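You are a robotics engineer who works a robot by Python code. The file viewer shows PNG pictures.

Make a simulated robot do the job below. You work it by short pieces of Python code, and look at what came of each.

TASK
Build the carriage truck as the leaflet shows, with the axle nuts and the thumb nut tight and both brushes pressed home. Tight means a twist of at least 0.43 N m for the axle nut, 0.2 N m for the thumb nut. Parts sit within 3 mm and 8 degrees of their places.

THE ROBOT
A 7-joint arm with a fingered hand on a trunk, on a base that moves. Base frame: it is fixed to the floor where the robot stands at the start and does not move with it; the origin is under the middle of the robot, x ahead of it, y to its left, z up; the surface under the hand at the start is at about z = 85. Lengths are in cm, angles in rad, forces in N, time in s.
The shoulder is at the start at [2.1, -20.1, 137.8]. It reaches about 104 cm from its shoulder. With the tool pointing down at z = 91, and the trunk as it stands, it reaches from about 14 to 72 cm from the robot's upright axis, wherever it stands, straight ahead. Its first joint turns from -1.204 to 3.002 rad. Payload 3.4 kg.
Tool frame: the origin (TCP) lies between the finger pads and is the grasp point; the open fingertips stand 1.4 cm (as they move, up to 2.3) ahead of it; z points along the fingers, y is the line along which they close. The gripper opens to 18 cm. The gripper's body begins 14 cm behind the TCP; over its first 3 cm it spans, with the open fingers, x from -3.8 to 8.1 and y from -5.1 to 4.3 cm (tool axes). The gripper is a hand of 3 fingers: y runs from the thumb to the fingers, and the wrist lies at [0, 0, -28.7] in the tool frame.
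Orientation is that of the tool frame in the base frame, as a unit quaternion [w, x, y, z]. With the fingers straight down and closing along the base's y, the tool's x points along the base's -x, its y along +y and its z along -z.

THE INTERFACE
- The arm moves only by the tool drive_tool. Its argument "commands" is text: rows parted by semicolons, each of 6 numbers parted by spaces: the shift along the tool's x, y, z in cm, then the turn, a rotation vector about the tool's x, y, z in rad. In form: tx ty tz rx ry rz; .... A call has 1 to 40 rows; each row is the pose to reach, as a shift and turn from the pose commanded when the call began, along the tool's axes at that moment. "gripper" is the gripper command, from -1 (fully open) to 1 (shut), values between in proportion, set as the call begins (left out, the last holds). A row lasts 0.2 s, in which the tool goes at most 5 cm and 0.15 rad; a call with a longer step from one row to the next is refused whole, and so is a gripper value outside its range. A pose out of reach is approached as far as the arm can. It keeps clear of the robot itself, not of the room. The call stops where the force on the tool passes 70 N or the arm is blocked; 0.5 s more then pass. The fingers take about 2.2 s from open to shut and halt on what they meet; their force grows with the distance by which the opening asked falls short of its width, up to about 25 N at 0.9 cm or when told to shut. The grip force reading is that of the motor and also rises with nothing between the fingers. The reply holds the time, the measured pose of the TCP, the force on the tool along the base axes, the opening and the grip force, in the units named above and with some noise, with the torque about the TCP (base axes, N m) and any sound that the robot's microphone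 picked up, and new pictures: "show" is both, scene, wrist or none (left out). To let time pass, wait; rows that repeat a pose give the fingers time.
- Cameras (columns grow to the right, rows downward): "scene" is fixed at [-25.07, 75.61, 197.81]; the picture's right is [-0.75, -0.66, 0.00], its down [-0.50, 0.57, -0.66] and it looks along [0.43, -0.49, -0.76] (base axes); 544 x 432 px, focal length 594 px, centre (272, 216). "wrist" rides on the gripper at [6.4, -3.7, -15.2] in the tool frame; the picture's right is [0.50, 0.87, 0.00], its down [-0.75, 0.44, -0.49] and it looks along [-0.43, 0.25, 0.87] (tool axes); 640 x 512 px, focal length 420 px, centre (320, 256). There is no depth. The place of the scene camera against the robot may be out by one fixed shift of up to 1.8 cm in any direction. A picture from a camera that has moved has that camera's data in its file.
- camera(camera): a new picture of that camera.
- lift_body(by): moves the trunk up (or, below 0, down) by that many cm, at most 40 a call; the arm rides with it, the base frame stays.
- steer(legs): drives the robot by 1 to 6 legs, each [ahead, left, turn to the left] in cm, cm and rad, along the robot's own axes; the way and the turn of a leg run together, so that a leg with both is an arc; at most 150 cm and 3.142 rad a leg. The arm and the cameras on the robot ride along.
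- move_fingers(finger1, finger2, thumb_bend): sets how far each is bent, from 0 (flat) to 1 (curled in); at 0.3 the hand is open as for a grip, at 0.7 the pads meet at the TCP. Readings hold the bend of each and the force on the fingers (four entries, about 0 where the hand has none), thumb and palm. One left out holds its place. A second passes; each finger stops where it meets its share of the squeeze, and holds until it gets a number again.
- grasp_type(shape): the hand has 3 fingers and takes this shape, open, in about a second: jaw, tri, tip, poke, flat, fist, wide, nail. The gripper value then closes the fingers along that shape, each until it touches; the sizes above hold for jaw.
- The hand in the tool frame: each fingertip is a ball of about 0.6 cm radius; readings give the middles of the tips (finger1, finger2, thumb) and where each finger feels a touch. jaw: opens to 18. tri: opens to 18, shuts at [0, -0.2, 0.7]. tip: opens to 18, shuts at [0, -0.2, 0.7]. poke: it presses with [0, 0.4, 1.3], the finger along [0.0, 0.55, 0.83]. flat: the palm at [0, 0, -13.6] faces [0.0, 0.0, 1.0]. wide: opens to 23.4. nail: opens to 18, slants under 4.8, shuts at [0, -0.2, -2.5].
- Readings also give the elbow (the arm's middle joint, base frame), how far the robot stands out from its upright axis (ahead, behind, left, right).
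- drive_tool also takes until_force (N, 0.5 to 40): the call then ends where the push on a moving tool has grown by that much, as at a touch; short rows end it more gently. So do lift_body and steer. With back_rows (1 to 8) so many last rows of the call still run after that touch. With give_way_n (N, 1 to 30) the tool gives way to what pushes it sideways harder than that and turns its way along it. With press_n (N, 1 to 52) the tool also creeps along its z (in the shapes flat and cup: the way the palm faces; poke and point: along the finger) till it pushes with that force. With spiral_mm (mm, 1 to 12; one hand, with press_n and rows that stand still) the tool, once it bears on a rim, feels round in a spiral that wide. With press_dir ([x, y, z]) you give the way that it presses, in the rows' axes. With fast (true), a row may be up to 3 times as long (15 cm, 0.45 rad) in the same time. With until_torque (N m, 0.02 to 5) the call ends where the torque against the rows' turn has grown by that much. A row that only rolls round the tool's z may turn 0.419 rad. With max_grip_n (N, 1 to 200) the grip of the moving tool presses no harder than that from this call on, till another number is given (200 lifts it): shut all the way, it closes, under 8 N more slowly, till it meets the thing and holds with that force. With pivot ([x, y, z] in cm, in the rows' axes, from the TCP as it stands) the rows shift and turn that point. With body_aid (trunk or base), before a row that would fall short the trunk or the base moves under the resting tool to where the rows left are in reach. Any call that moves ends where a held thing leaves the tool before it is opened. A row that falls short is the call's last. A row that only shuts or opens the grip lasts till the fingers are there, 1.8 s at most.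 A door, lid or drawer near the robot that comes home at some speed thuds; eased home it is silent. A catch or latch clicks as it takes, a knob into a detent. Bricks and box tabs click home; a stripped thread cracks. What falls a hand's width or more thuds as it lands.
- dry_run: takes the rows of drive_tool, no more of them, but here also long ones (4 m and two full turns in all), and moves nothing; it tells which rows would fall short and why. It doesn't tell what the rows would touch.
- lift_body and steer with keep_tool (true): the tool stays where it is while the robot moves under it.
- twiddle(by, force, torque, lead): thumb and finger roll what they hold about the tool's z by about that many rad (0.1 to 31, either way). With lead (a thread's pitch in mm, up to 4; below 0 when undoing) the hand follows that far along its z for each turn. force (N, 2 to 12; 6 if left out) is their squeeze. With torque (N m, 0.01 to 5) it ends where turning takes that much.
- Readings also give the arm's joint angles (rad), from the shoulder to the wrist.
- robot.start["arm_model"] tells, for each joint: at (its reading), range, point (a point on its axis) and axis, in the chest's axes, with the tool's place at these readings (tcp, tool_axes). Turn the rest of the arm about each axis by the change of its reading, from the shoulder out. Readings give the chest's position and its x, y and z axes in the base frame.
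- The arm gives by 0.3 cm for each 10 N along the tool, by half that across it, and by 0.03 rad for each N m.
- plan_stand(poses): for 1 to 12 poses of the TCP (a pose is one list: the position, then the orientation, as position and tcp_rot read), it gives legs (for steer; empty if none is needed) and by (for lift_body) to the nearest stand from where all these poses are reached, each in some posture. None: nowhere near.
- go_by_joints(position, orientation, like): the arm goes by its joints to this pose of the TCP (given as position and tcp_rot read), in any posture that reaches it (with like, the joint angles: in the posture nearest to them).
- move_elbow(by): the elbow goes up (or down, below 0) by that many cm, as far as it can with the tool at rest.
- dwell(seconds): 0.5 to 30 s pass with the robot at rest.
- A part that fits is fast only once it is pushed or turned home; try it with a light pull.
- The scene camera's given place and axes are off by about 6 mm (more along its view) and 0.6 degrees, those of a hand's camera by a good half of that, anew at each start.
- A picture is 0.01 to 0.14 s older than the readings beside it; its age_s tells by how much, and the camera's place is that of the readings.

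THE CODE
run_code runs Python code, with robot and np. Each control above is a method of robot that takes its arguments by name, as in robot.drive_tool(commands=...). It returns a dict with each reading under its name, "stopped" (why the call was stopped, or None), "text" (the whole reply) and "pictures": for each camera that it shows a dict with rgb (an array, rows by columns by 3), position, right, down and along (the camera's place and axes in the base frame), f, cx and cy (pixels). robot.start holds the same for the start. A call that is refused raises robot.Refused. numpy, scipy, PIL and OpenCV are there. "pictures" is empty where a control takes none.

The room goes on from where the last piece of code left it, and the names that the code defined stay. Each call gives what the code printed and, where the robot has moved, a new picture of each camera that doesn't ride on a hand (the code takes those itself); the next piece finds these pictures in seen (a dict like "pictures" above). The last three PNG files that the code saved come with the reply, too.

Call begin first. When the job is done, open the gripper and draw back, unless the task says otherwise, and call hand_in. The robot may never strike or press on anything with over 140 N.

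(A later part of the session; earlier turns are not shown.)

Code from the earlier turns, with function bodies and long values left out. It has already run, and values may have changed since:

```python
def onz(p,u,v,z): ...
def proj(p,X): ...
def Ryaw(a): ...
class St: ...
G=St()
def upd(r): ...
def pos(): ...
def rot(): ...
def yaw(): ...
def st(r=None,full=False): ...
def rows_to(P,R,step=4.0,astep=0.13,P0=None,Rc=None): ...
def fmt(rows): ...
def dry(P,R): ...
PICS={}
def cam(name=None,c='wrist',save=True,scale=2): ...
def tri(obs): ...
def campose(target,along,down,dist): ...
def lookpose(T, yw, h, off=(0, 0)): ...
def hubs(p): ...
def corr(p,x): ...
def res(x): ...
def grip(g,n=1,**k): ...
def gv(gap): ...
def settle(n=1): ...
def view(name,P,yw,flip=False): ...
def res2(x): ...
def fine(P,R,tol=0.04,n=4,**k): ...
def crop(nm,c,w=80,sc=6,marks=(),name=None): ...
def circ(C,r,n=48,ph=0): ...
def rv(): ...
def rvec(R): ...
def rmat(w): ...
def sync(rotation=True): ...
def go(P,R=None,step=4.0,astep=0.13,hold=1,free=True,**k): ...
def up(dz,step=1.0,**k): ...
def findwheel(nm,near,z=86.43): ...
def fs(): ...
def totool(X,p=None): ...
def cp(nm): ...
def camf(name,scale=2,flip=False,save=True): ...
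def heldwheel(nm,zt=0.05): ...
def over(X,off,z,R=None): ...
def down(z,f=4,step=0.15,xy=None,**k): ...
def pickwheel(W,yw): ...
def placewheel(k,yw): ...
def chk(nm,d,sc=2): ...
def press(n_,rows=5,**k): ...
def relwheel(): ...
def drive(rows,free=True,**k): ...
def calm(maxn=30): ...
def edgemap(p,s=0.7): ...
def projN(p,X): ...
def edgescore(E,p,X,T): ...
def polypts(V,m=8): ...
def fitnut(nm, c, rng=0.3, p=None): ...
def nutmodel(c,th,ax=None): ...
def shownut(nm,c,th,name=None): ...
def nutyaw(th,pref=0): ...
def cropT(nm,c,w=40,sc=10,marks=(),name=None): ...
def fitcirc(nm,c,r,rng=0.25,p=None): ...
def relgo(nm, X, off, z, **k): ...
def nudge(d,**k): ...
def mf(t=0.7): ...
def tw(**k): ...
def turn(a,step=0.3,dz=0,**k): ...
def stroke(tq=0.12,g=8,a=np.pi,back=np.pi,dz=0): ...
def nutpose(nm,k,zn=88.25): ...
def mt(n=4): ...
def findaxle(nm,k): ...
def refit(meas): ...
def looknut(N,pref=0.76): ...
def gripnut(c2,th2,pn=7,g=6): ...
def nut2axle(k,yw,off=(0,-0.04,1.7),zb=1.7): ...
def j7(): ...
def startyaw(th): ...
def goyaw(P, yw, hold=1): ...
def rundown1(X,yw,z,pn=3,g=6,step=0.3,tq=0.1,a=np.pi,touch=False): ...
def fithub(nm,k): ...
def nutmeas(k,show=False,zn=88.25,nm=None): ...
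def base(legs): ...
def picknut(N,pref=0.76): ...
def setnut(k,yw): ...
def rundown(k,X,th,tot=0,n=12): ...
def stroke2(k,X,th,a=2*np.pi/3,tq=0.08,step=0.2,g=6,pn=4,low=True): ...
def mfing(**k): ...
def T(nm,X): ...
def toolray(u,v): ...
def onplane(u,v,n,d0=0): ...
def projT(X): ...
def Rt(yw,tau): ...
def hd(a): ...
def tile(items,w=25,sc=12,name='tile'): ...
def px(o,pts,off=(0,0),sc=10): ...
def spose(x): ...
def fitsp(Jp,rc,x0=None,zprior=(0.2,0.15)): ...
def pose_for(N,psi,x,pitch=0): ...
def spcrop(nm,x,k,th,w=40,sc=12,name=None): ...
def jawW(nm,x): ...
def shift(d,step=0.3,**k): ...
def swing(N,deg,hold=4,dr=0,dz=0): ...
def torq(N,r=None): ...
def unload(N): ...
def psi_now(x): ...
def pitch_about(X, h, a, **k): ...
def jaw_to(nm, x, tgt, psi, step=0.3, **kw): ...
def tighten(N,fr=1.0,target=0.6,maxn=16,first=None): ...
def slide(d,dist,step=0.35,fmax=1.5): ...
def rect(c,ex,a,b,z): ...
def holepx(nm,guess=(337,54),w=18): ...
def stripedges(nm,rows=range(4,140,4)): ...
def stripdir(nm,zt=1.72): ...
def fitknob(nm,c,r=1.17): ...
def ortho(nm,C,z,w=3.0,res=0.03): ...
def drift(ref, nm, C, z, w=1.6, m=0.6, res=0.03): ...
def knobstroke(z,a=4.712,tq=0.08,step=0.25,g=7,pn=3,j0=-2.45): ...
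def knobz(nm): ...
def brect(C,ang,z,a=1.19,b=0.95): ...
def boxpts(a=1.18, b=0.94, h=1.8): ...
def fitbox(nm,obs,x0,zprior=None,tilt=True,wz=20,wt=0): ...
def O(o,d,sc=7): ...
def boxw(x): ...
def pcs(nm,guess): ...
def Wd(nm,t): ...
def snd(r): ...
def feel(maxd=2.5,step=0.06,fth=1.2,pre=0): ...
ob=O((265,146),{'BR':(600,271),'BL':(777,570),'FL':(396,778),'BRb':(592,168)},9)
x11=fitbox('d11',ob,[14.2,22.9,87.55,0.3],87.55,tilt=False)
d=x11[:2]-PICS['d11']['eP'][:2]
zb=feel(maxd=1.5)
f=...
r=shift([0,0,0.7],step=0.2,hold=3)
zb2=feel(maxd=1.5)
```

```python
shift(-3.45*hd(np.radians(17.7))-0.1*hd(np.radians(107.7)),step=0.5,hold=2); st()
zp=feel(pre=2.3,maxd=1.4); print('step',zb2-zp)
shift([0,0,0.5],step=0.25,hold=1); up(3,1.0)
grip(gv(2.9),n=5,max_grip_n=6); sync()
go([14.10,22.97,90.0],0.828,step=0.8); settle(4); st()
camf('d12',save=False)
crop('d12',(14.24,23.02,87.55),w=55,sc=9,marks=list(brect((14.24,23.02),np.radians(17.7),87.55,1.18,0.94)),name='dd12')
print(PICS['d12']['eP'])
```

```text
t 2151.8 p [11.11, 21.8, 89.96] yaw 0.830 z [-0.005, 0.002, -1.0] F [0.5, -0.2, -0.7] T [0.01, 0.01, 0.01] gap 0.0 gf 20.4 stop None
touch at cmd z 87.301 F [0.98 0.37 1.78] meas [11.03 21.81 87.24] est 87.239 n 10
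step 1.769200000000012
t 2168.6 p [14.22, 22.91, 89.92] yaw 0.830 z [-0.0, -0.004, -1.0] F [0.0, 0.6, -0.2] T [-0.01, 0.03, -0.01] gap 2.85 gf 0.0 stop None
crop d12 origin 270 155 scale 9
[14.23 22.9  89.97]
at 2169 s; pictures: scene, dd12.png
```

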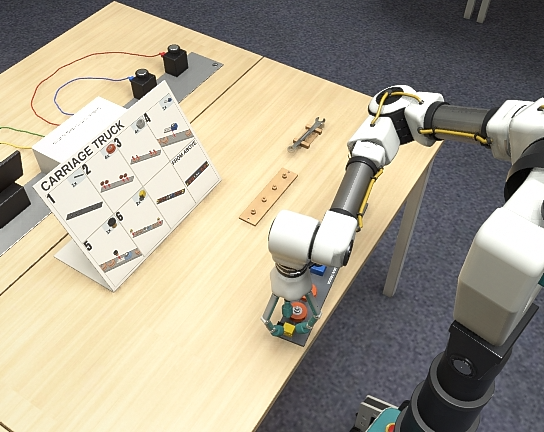

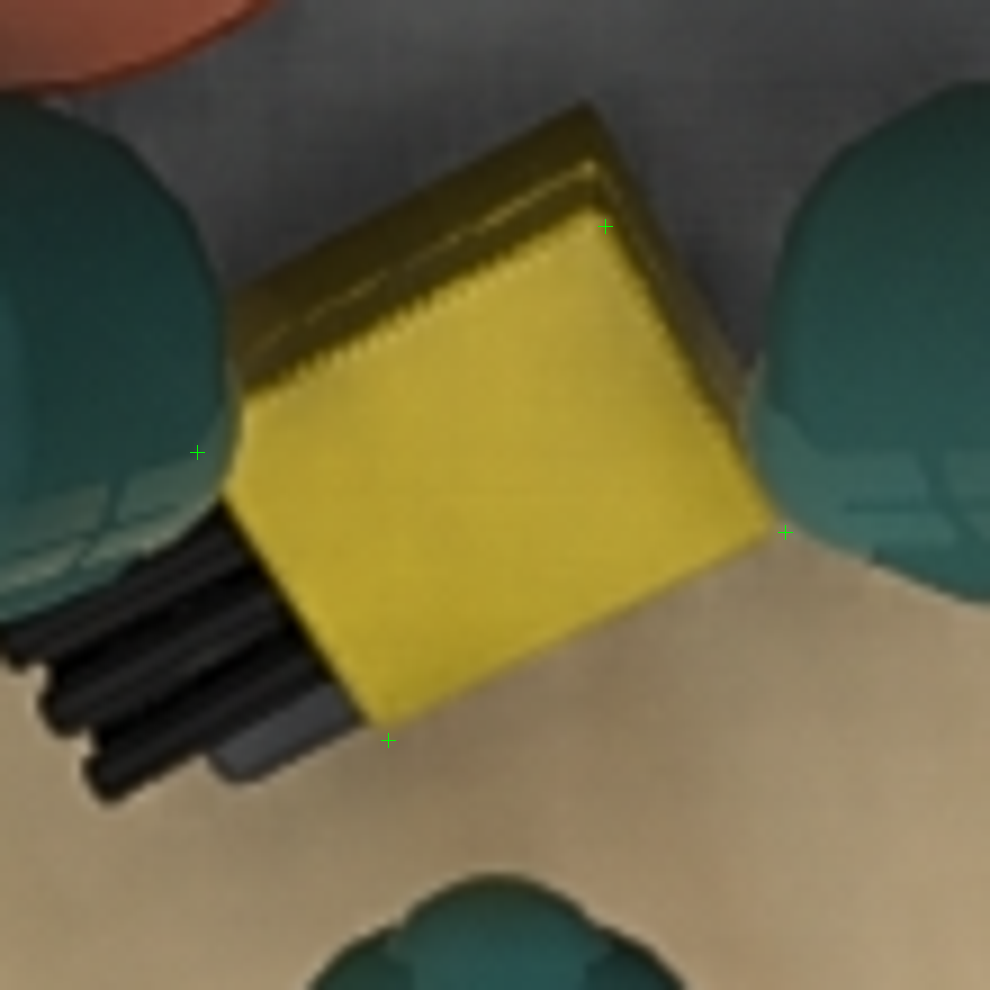

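```python
r=shift([-0.12,0.0,-1.0],step=0.25,hold=2,until_force=2); 
r=shift([0,0,-0.95],step=0.2,hold=3,until_force=2); print(pos(),r['mean force'],r['stopped'],r['finger forces'])
r=grip(1.0,n=6,max_grip_n=6); settle(4); st(); fs()
tot=0
for i in range(8):
    r=shift([0,0,0.05],step=0.1,hold=4); tot+=0.05; f=np.array(r['mean force']); print(round(tot,2),pos().round(2),f,r['finger forces'],snd(r))
    if f[2]<-1.2: break
r=upd(robot.dwell(seconds=1.5)); print(r.get('mean force'),snd(r))
r=shift([0,0,-0.12],step=0.1,hold=3); print(r['mean force'])
r=grip(gv(2.8),n=4); settle(2); st(); fs()
up(1.0,0.25); up(6,1.2); settle(2); st()
```

```text
[13.99 22.99 88.02] [0.17, 0.27, -0.44] None [0.1, 0.0, 0.0, 0.1, 0.0, 0.0]
t 2175.5 p [14.13, 22.98, 88.08] yaw 0.830 z [-0.0, -0.004, -1.0] F [-0.2, -2.3, -0.1] T [-0.01, 0.01, -0.03] gap 1.92 gf 6.0 stop None
   tips [[1.28, 0.72, 0.74], [-1.34, 0.83, 0.66], [0.01, -1.65, 0.8]] ff [4.4, 4.9, 0.0, 0.0, 6.7, 0.0] gap 1.92 gf 6.0 {'mean force': [-0.2, -2.33, 0.33], 'touch': [[0.92, 0.45, 0.73], [-1.06, 0.38, 0.76], [-0.24, -1.39, 0.78]]}
0.05 [14.13 22.98 88.08] [-0.89 -1.86 -0.34] [4.4, 5.0, 0.1, 0.0, 6.6, 0.0] []
0.1 [14.   22.93 87.99] [-0.18 -2.1  -2.18] [4.2, 5.1, 0.0, 0.0, 6.9, 0.0] []
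[-0.76, -1.7, -2.48] []
[-0.42, -0.87, 0.52]
t 2182.9 p [14.06, 23.0, 87.85] yaw 0.830 z [-0.0, -0.004, -1.0] F [0.9, 0.1, 0.0] T [0.02, -0.03, 0.0] gap 2.71 gf 0.1 stop None
   tips [[1.86, 1.02, 0.74], [-1.83, 1.0, 0.69], [-0.01, -2.11, 0.78]] ff [0.0, 0.0, 0.0, 0.0, 0.0, 0.1] gap 2.71 gf 0.1 {'mean force': [-0.2, 0.02, 0.14]}
t 2186.9 p [14.03, 23.04, 95.0] yaw 0.830 z [-0.0, -0.004, -1.0] F [-0.3, -0.5, -0.6] T [-0.02, 0.01, -0.01] gap 2.71 gf 0.0 stop None
at 2187 s; pictures: scene
```

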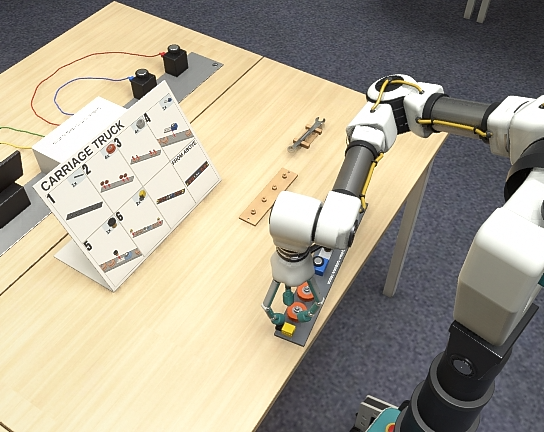

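```python
up(4,1.5); grip(-1.0,n=6,max_grip_n=200); sync()
yv=np.radians(17.7-30)
MID=np.array([20.4,3.4])
for nm,s in (('e1',12),('e2',0),('e3',-12)):
    P=MID+s*hd(np.radians(107.7))[:2]+1.0*hd(np.radians(17.7))[:2]
    go([P[0],P[1],96],yv,step=2.0,astep=0.12); settle(4); st()
    camf(nm)
```

```text
t 2195.2 p [17.76, 15.02, 96.04] yaw -0.212 z [-0.002, 0.004, -1.0] F [0.0, 0.5, 0.3] T [-0.03, 0.02, -0.02] gap 17.98 gf 0.1 stop None
t 2199.0 p [21.36, 3.72, 95.94] yaw -0.212 z [0.004, -0.0, -1.0] F [0.2, 0.4, 0.2] T [0.0, -0.03, -0.04] gap 17.98 gf 0.1 stop None
t 2203.6 p [25.1, -7.58, 96.32] yaw -0.212 z [0.004, -0.0, -1.0] F [-0.1, 1.0, -1.0] T [-0.01, 0.03, -0.03] gap 17.98 gf 0.0 stop None
at 2204 s; pictures: scene, e1.png, e2.png, e3.png
```

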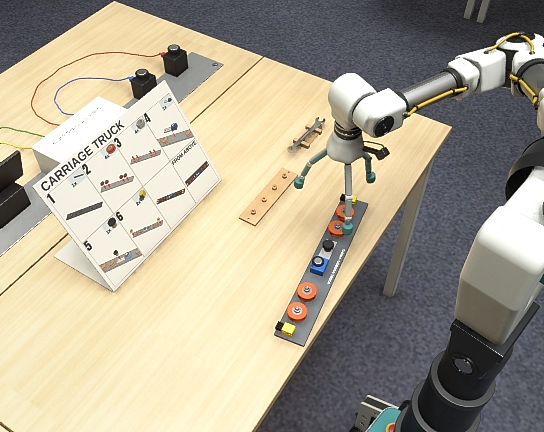

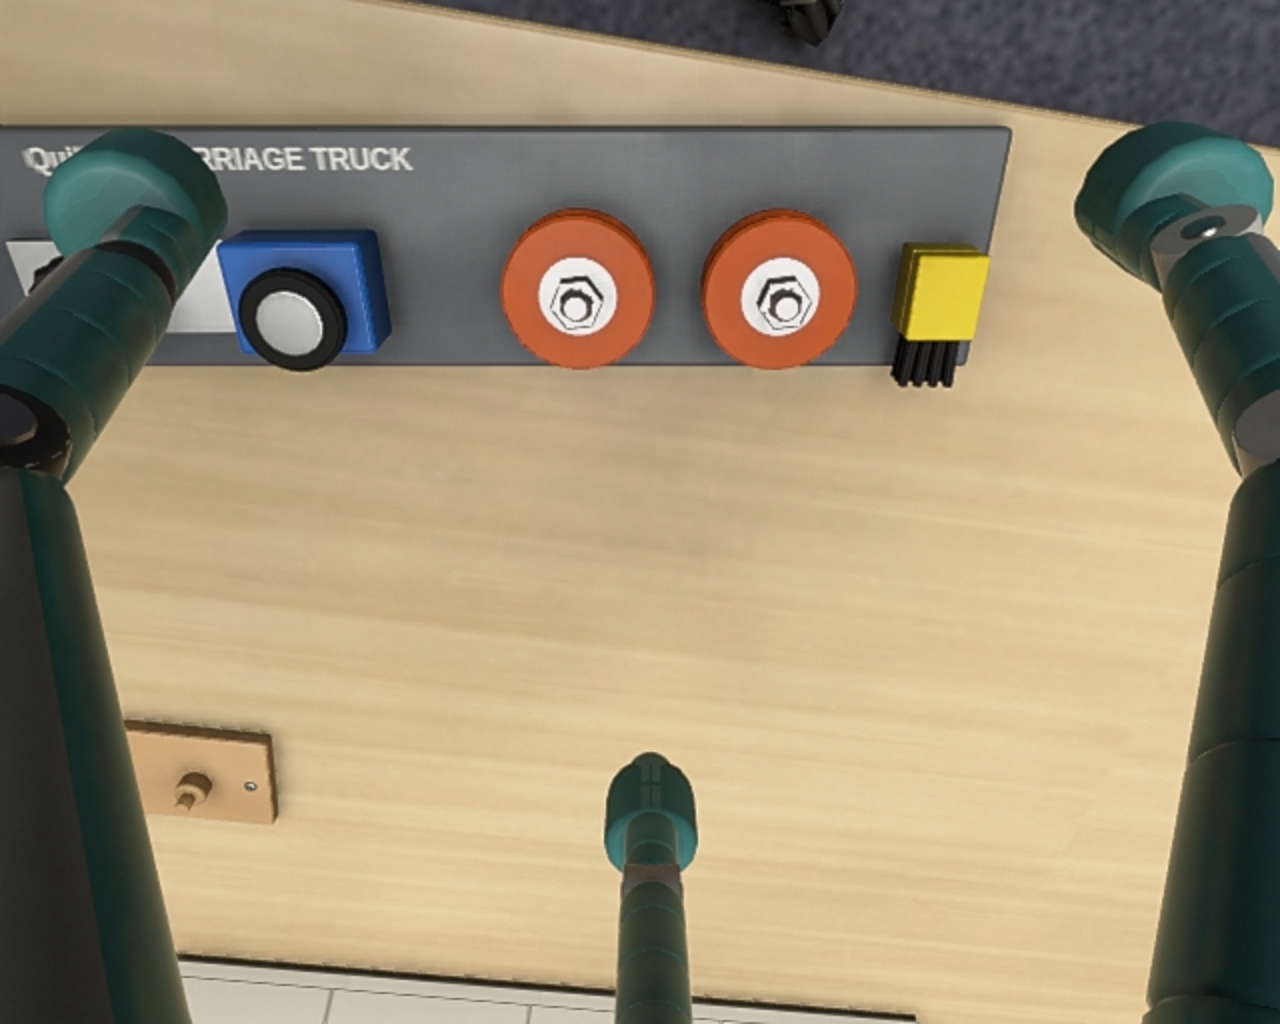

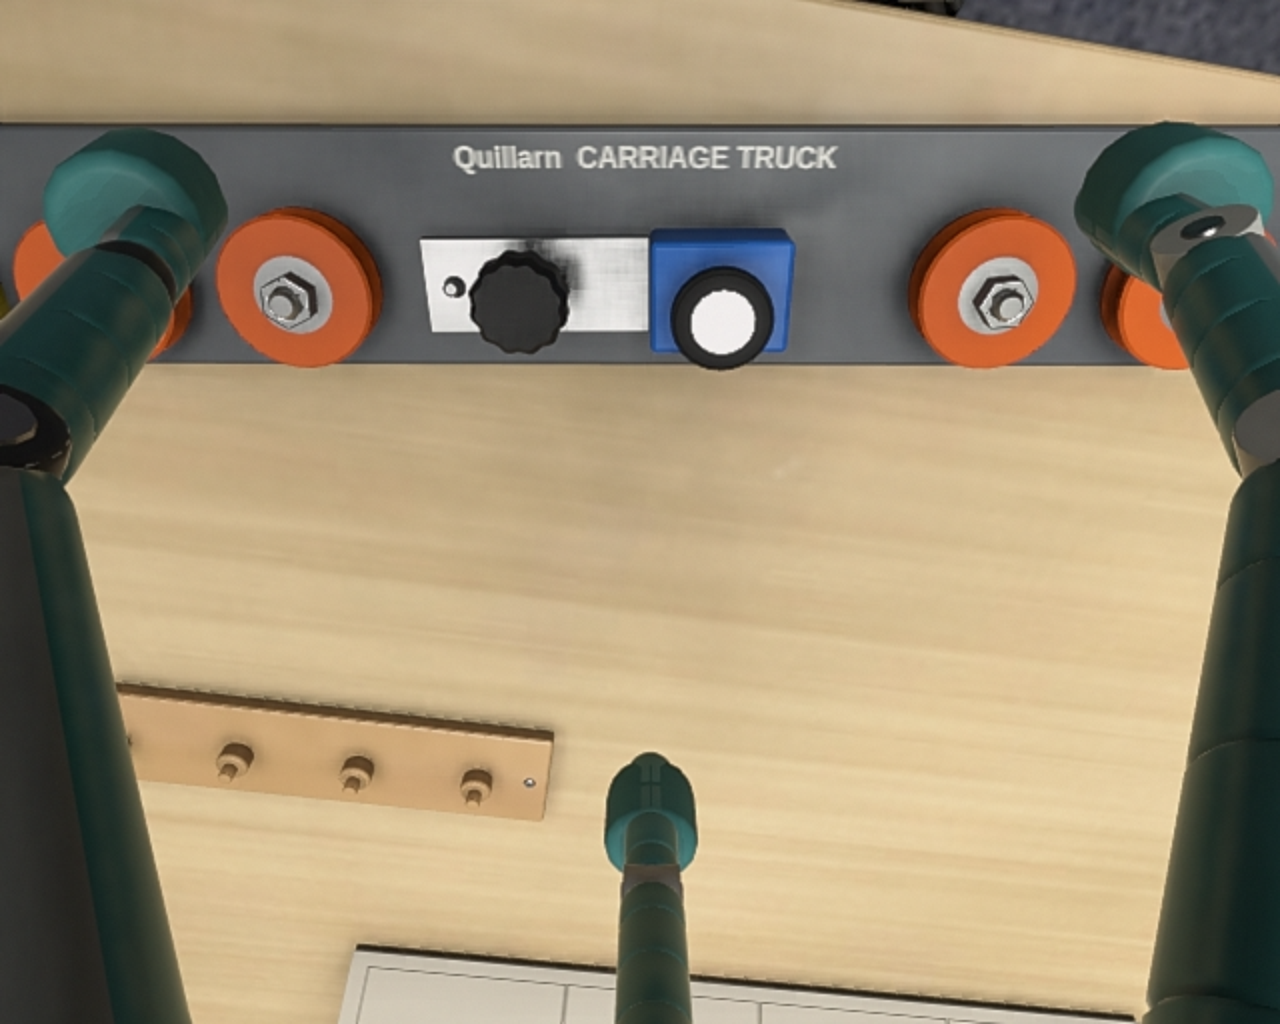

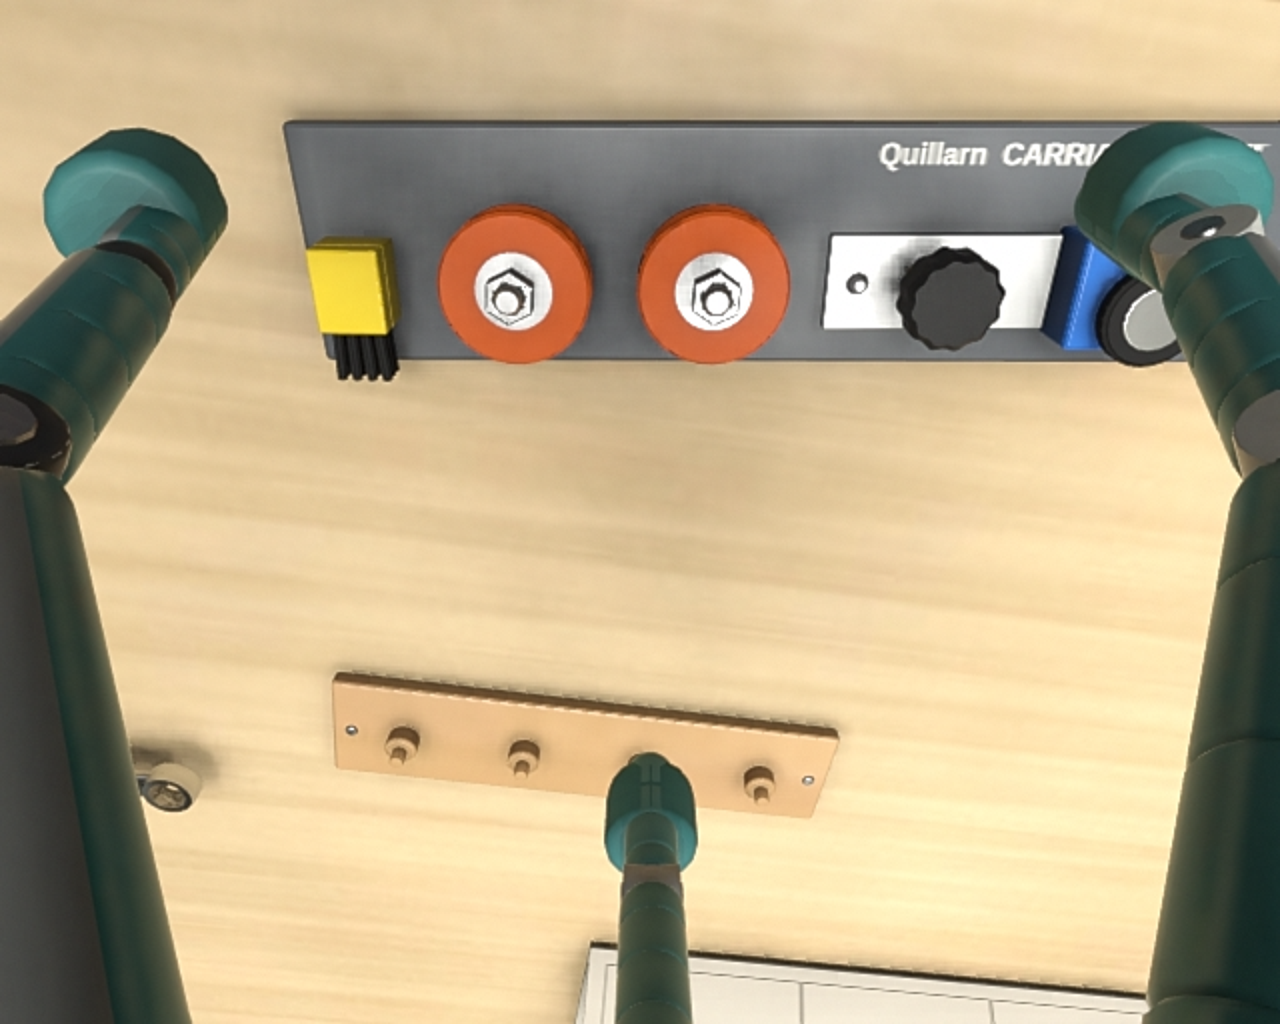

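```python
S=np.array([21.39,0.05,86.0])
tile([('c12',proj(cp('c12'),S+[0,0,1])[:2]),('c8',proj(cp('c8'),S+[0,0,1])[:2]),('c12',proj(cp('c12'),np.array([23.4,-6.3,87.6]))[:2]),('c12',proj(cp('c12'),np.array([25.1,-11.75,87.6]))[:2])],w=42,sc=6,name='seat')
for nm,pts in (('e1',[(1011,128),(967,364)]),('e3',[(285,122),(328,360)])):
    print([onz(cp(nm),u/2,v/2,85.7).round(1).tolist() for u,v in pts])
```

```text
c12 422 402 6
c8 408 338 6
c12 379 341 6
c12 330 265 6
[[9.7, 23.1, 85.7], [16.2, 25.3, 85.7]]
[[23.0, -18.9, 85.7], [29.7, -16.9, 85.7]]
at 2204 s; pictures: seat.png
```

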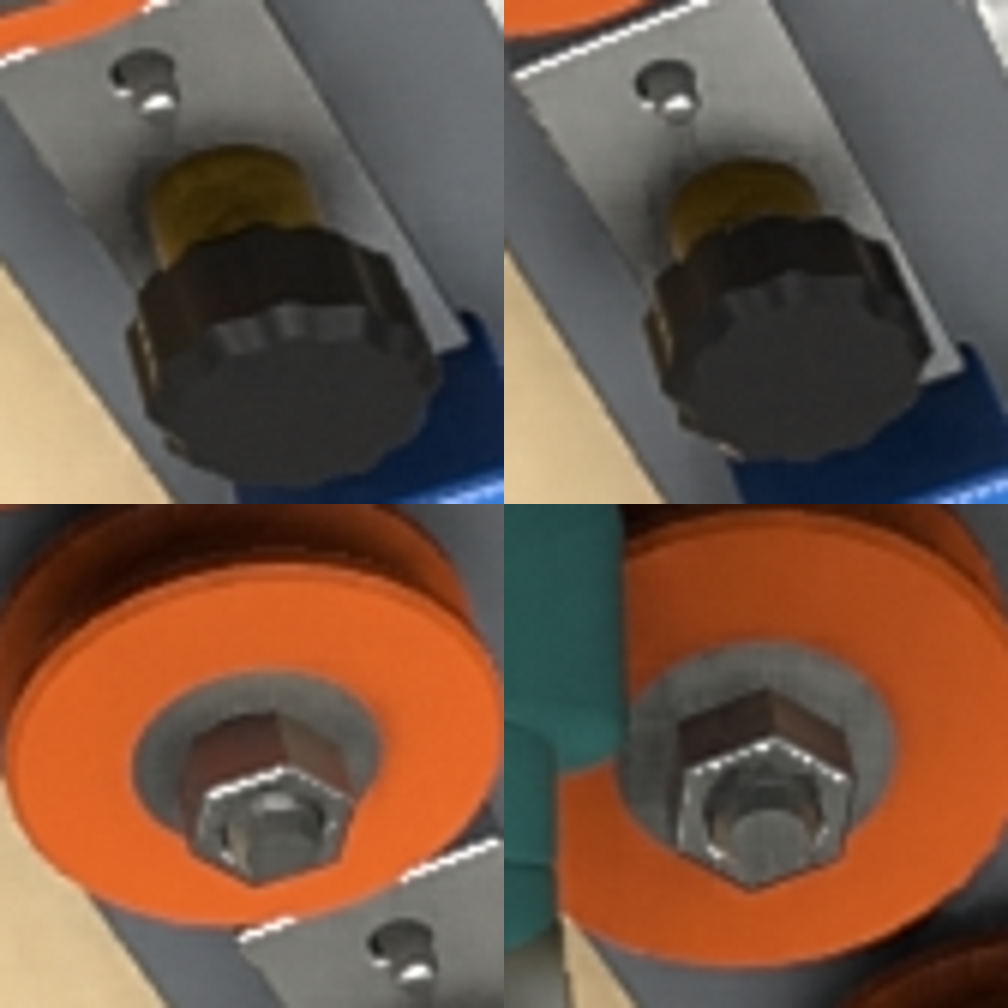

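```python
sync(); up(10,2.0)
print(dry([22,-22,115],Ryaw(yv))['text'])
go([22,-22,115],yv,step=2.5); settle(4); st()
r=upd(robot.dwell(seconds=2)); print(r.get('mean force'),snd(r))
p=robot.camera(camera='scene')['pictures']['scene']
from PIL import Image
Image.fromarray(p['rgb']).resize((1088,864),Image.LANCZOS).save('final.png')
```

```text
every row is in reach
fingertips at the last pose, as now bent (base frame): [[14.9, -15.6, 114.3], [31.2, -19.1, 114.4], [19.9, -31.5, 114.4]]
every row is in reach
fingertips at the last pose, as now bent (base frame): [[14.9, -15.6, 114.3], [31.2, -19.1, 114.4], [19.9, -31.5, 114.4]]
t 2209.1 p [22.01, -21.99, 114.88] yaw -0.212 z [-0.002, -0.004, -1.0] F [0.3, 0.2, 0.0] T [0.0, 0.02, 0.0] gap 17.98 gf 0.1 stop None
[-0.16, 0.06, -0.08] []
at 2211 s; pictures: scene, final.png
```

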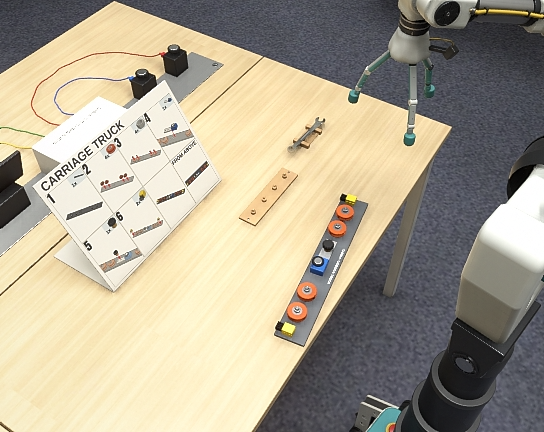

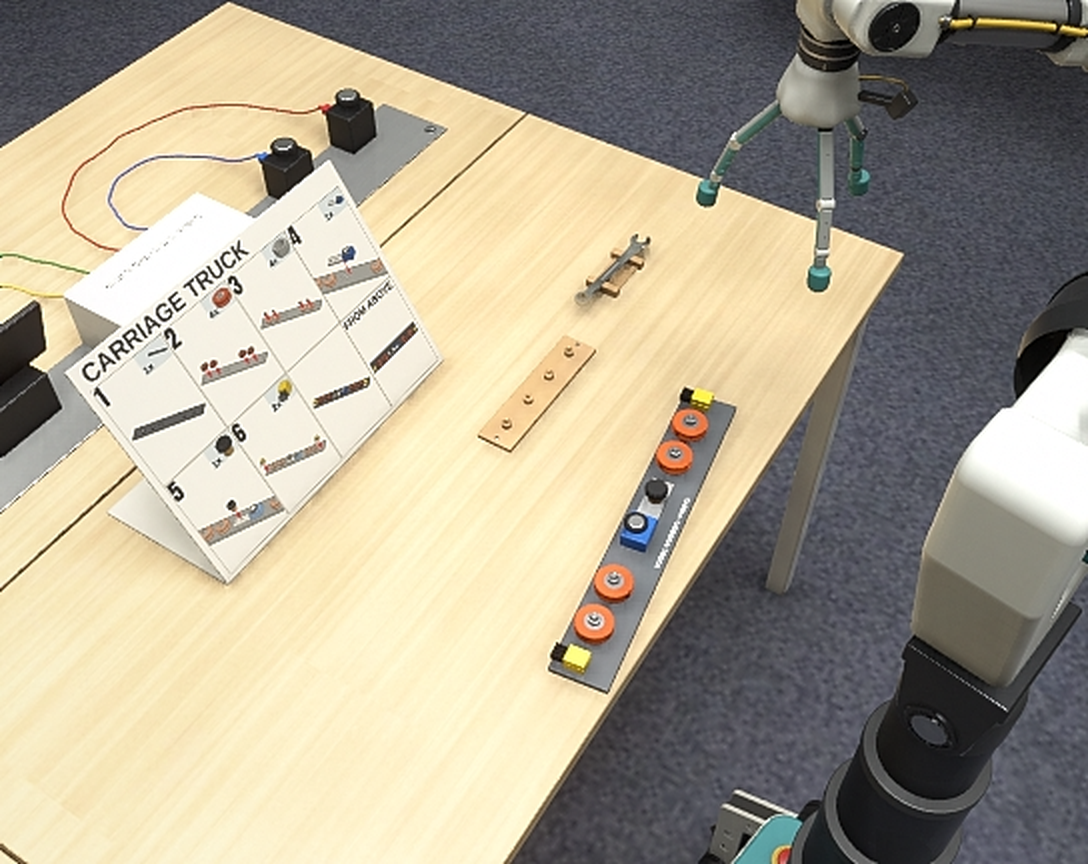

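Request:
hand_in()

```text
Handed in.
```

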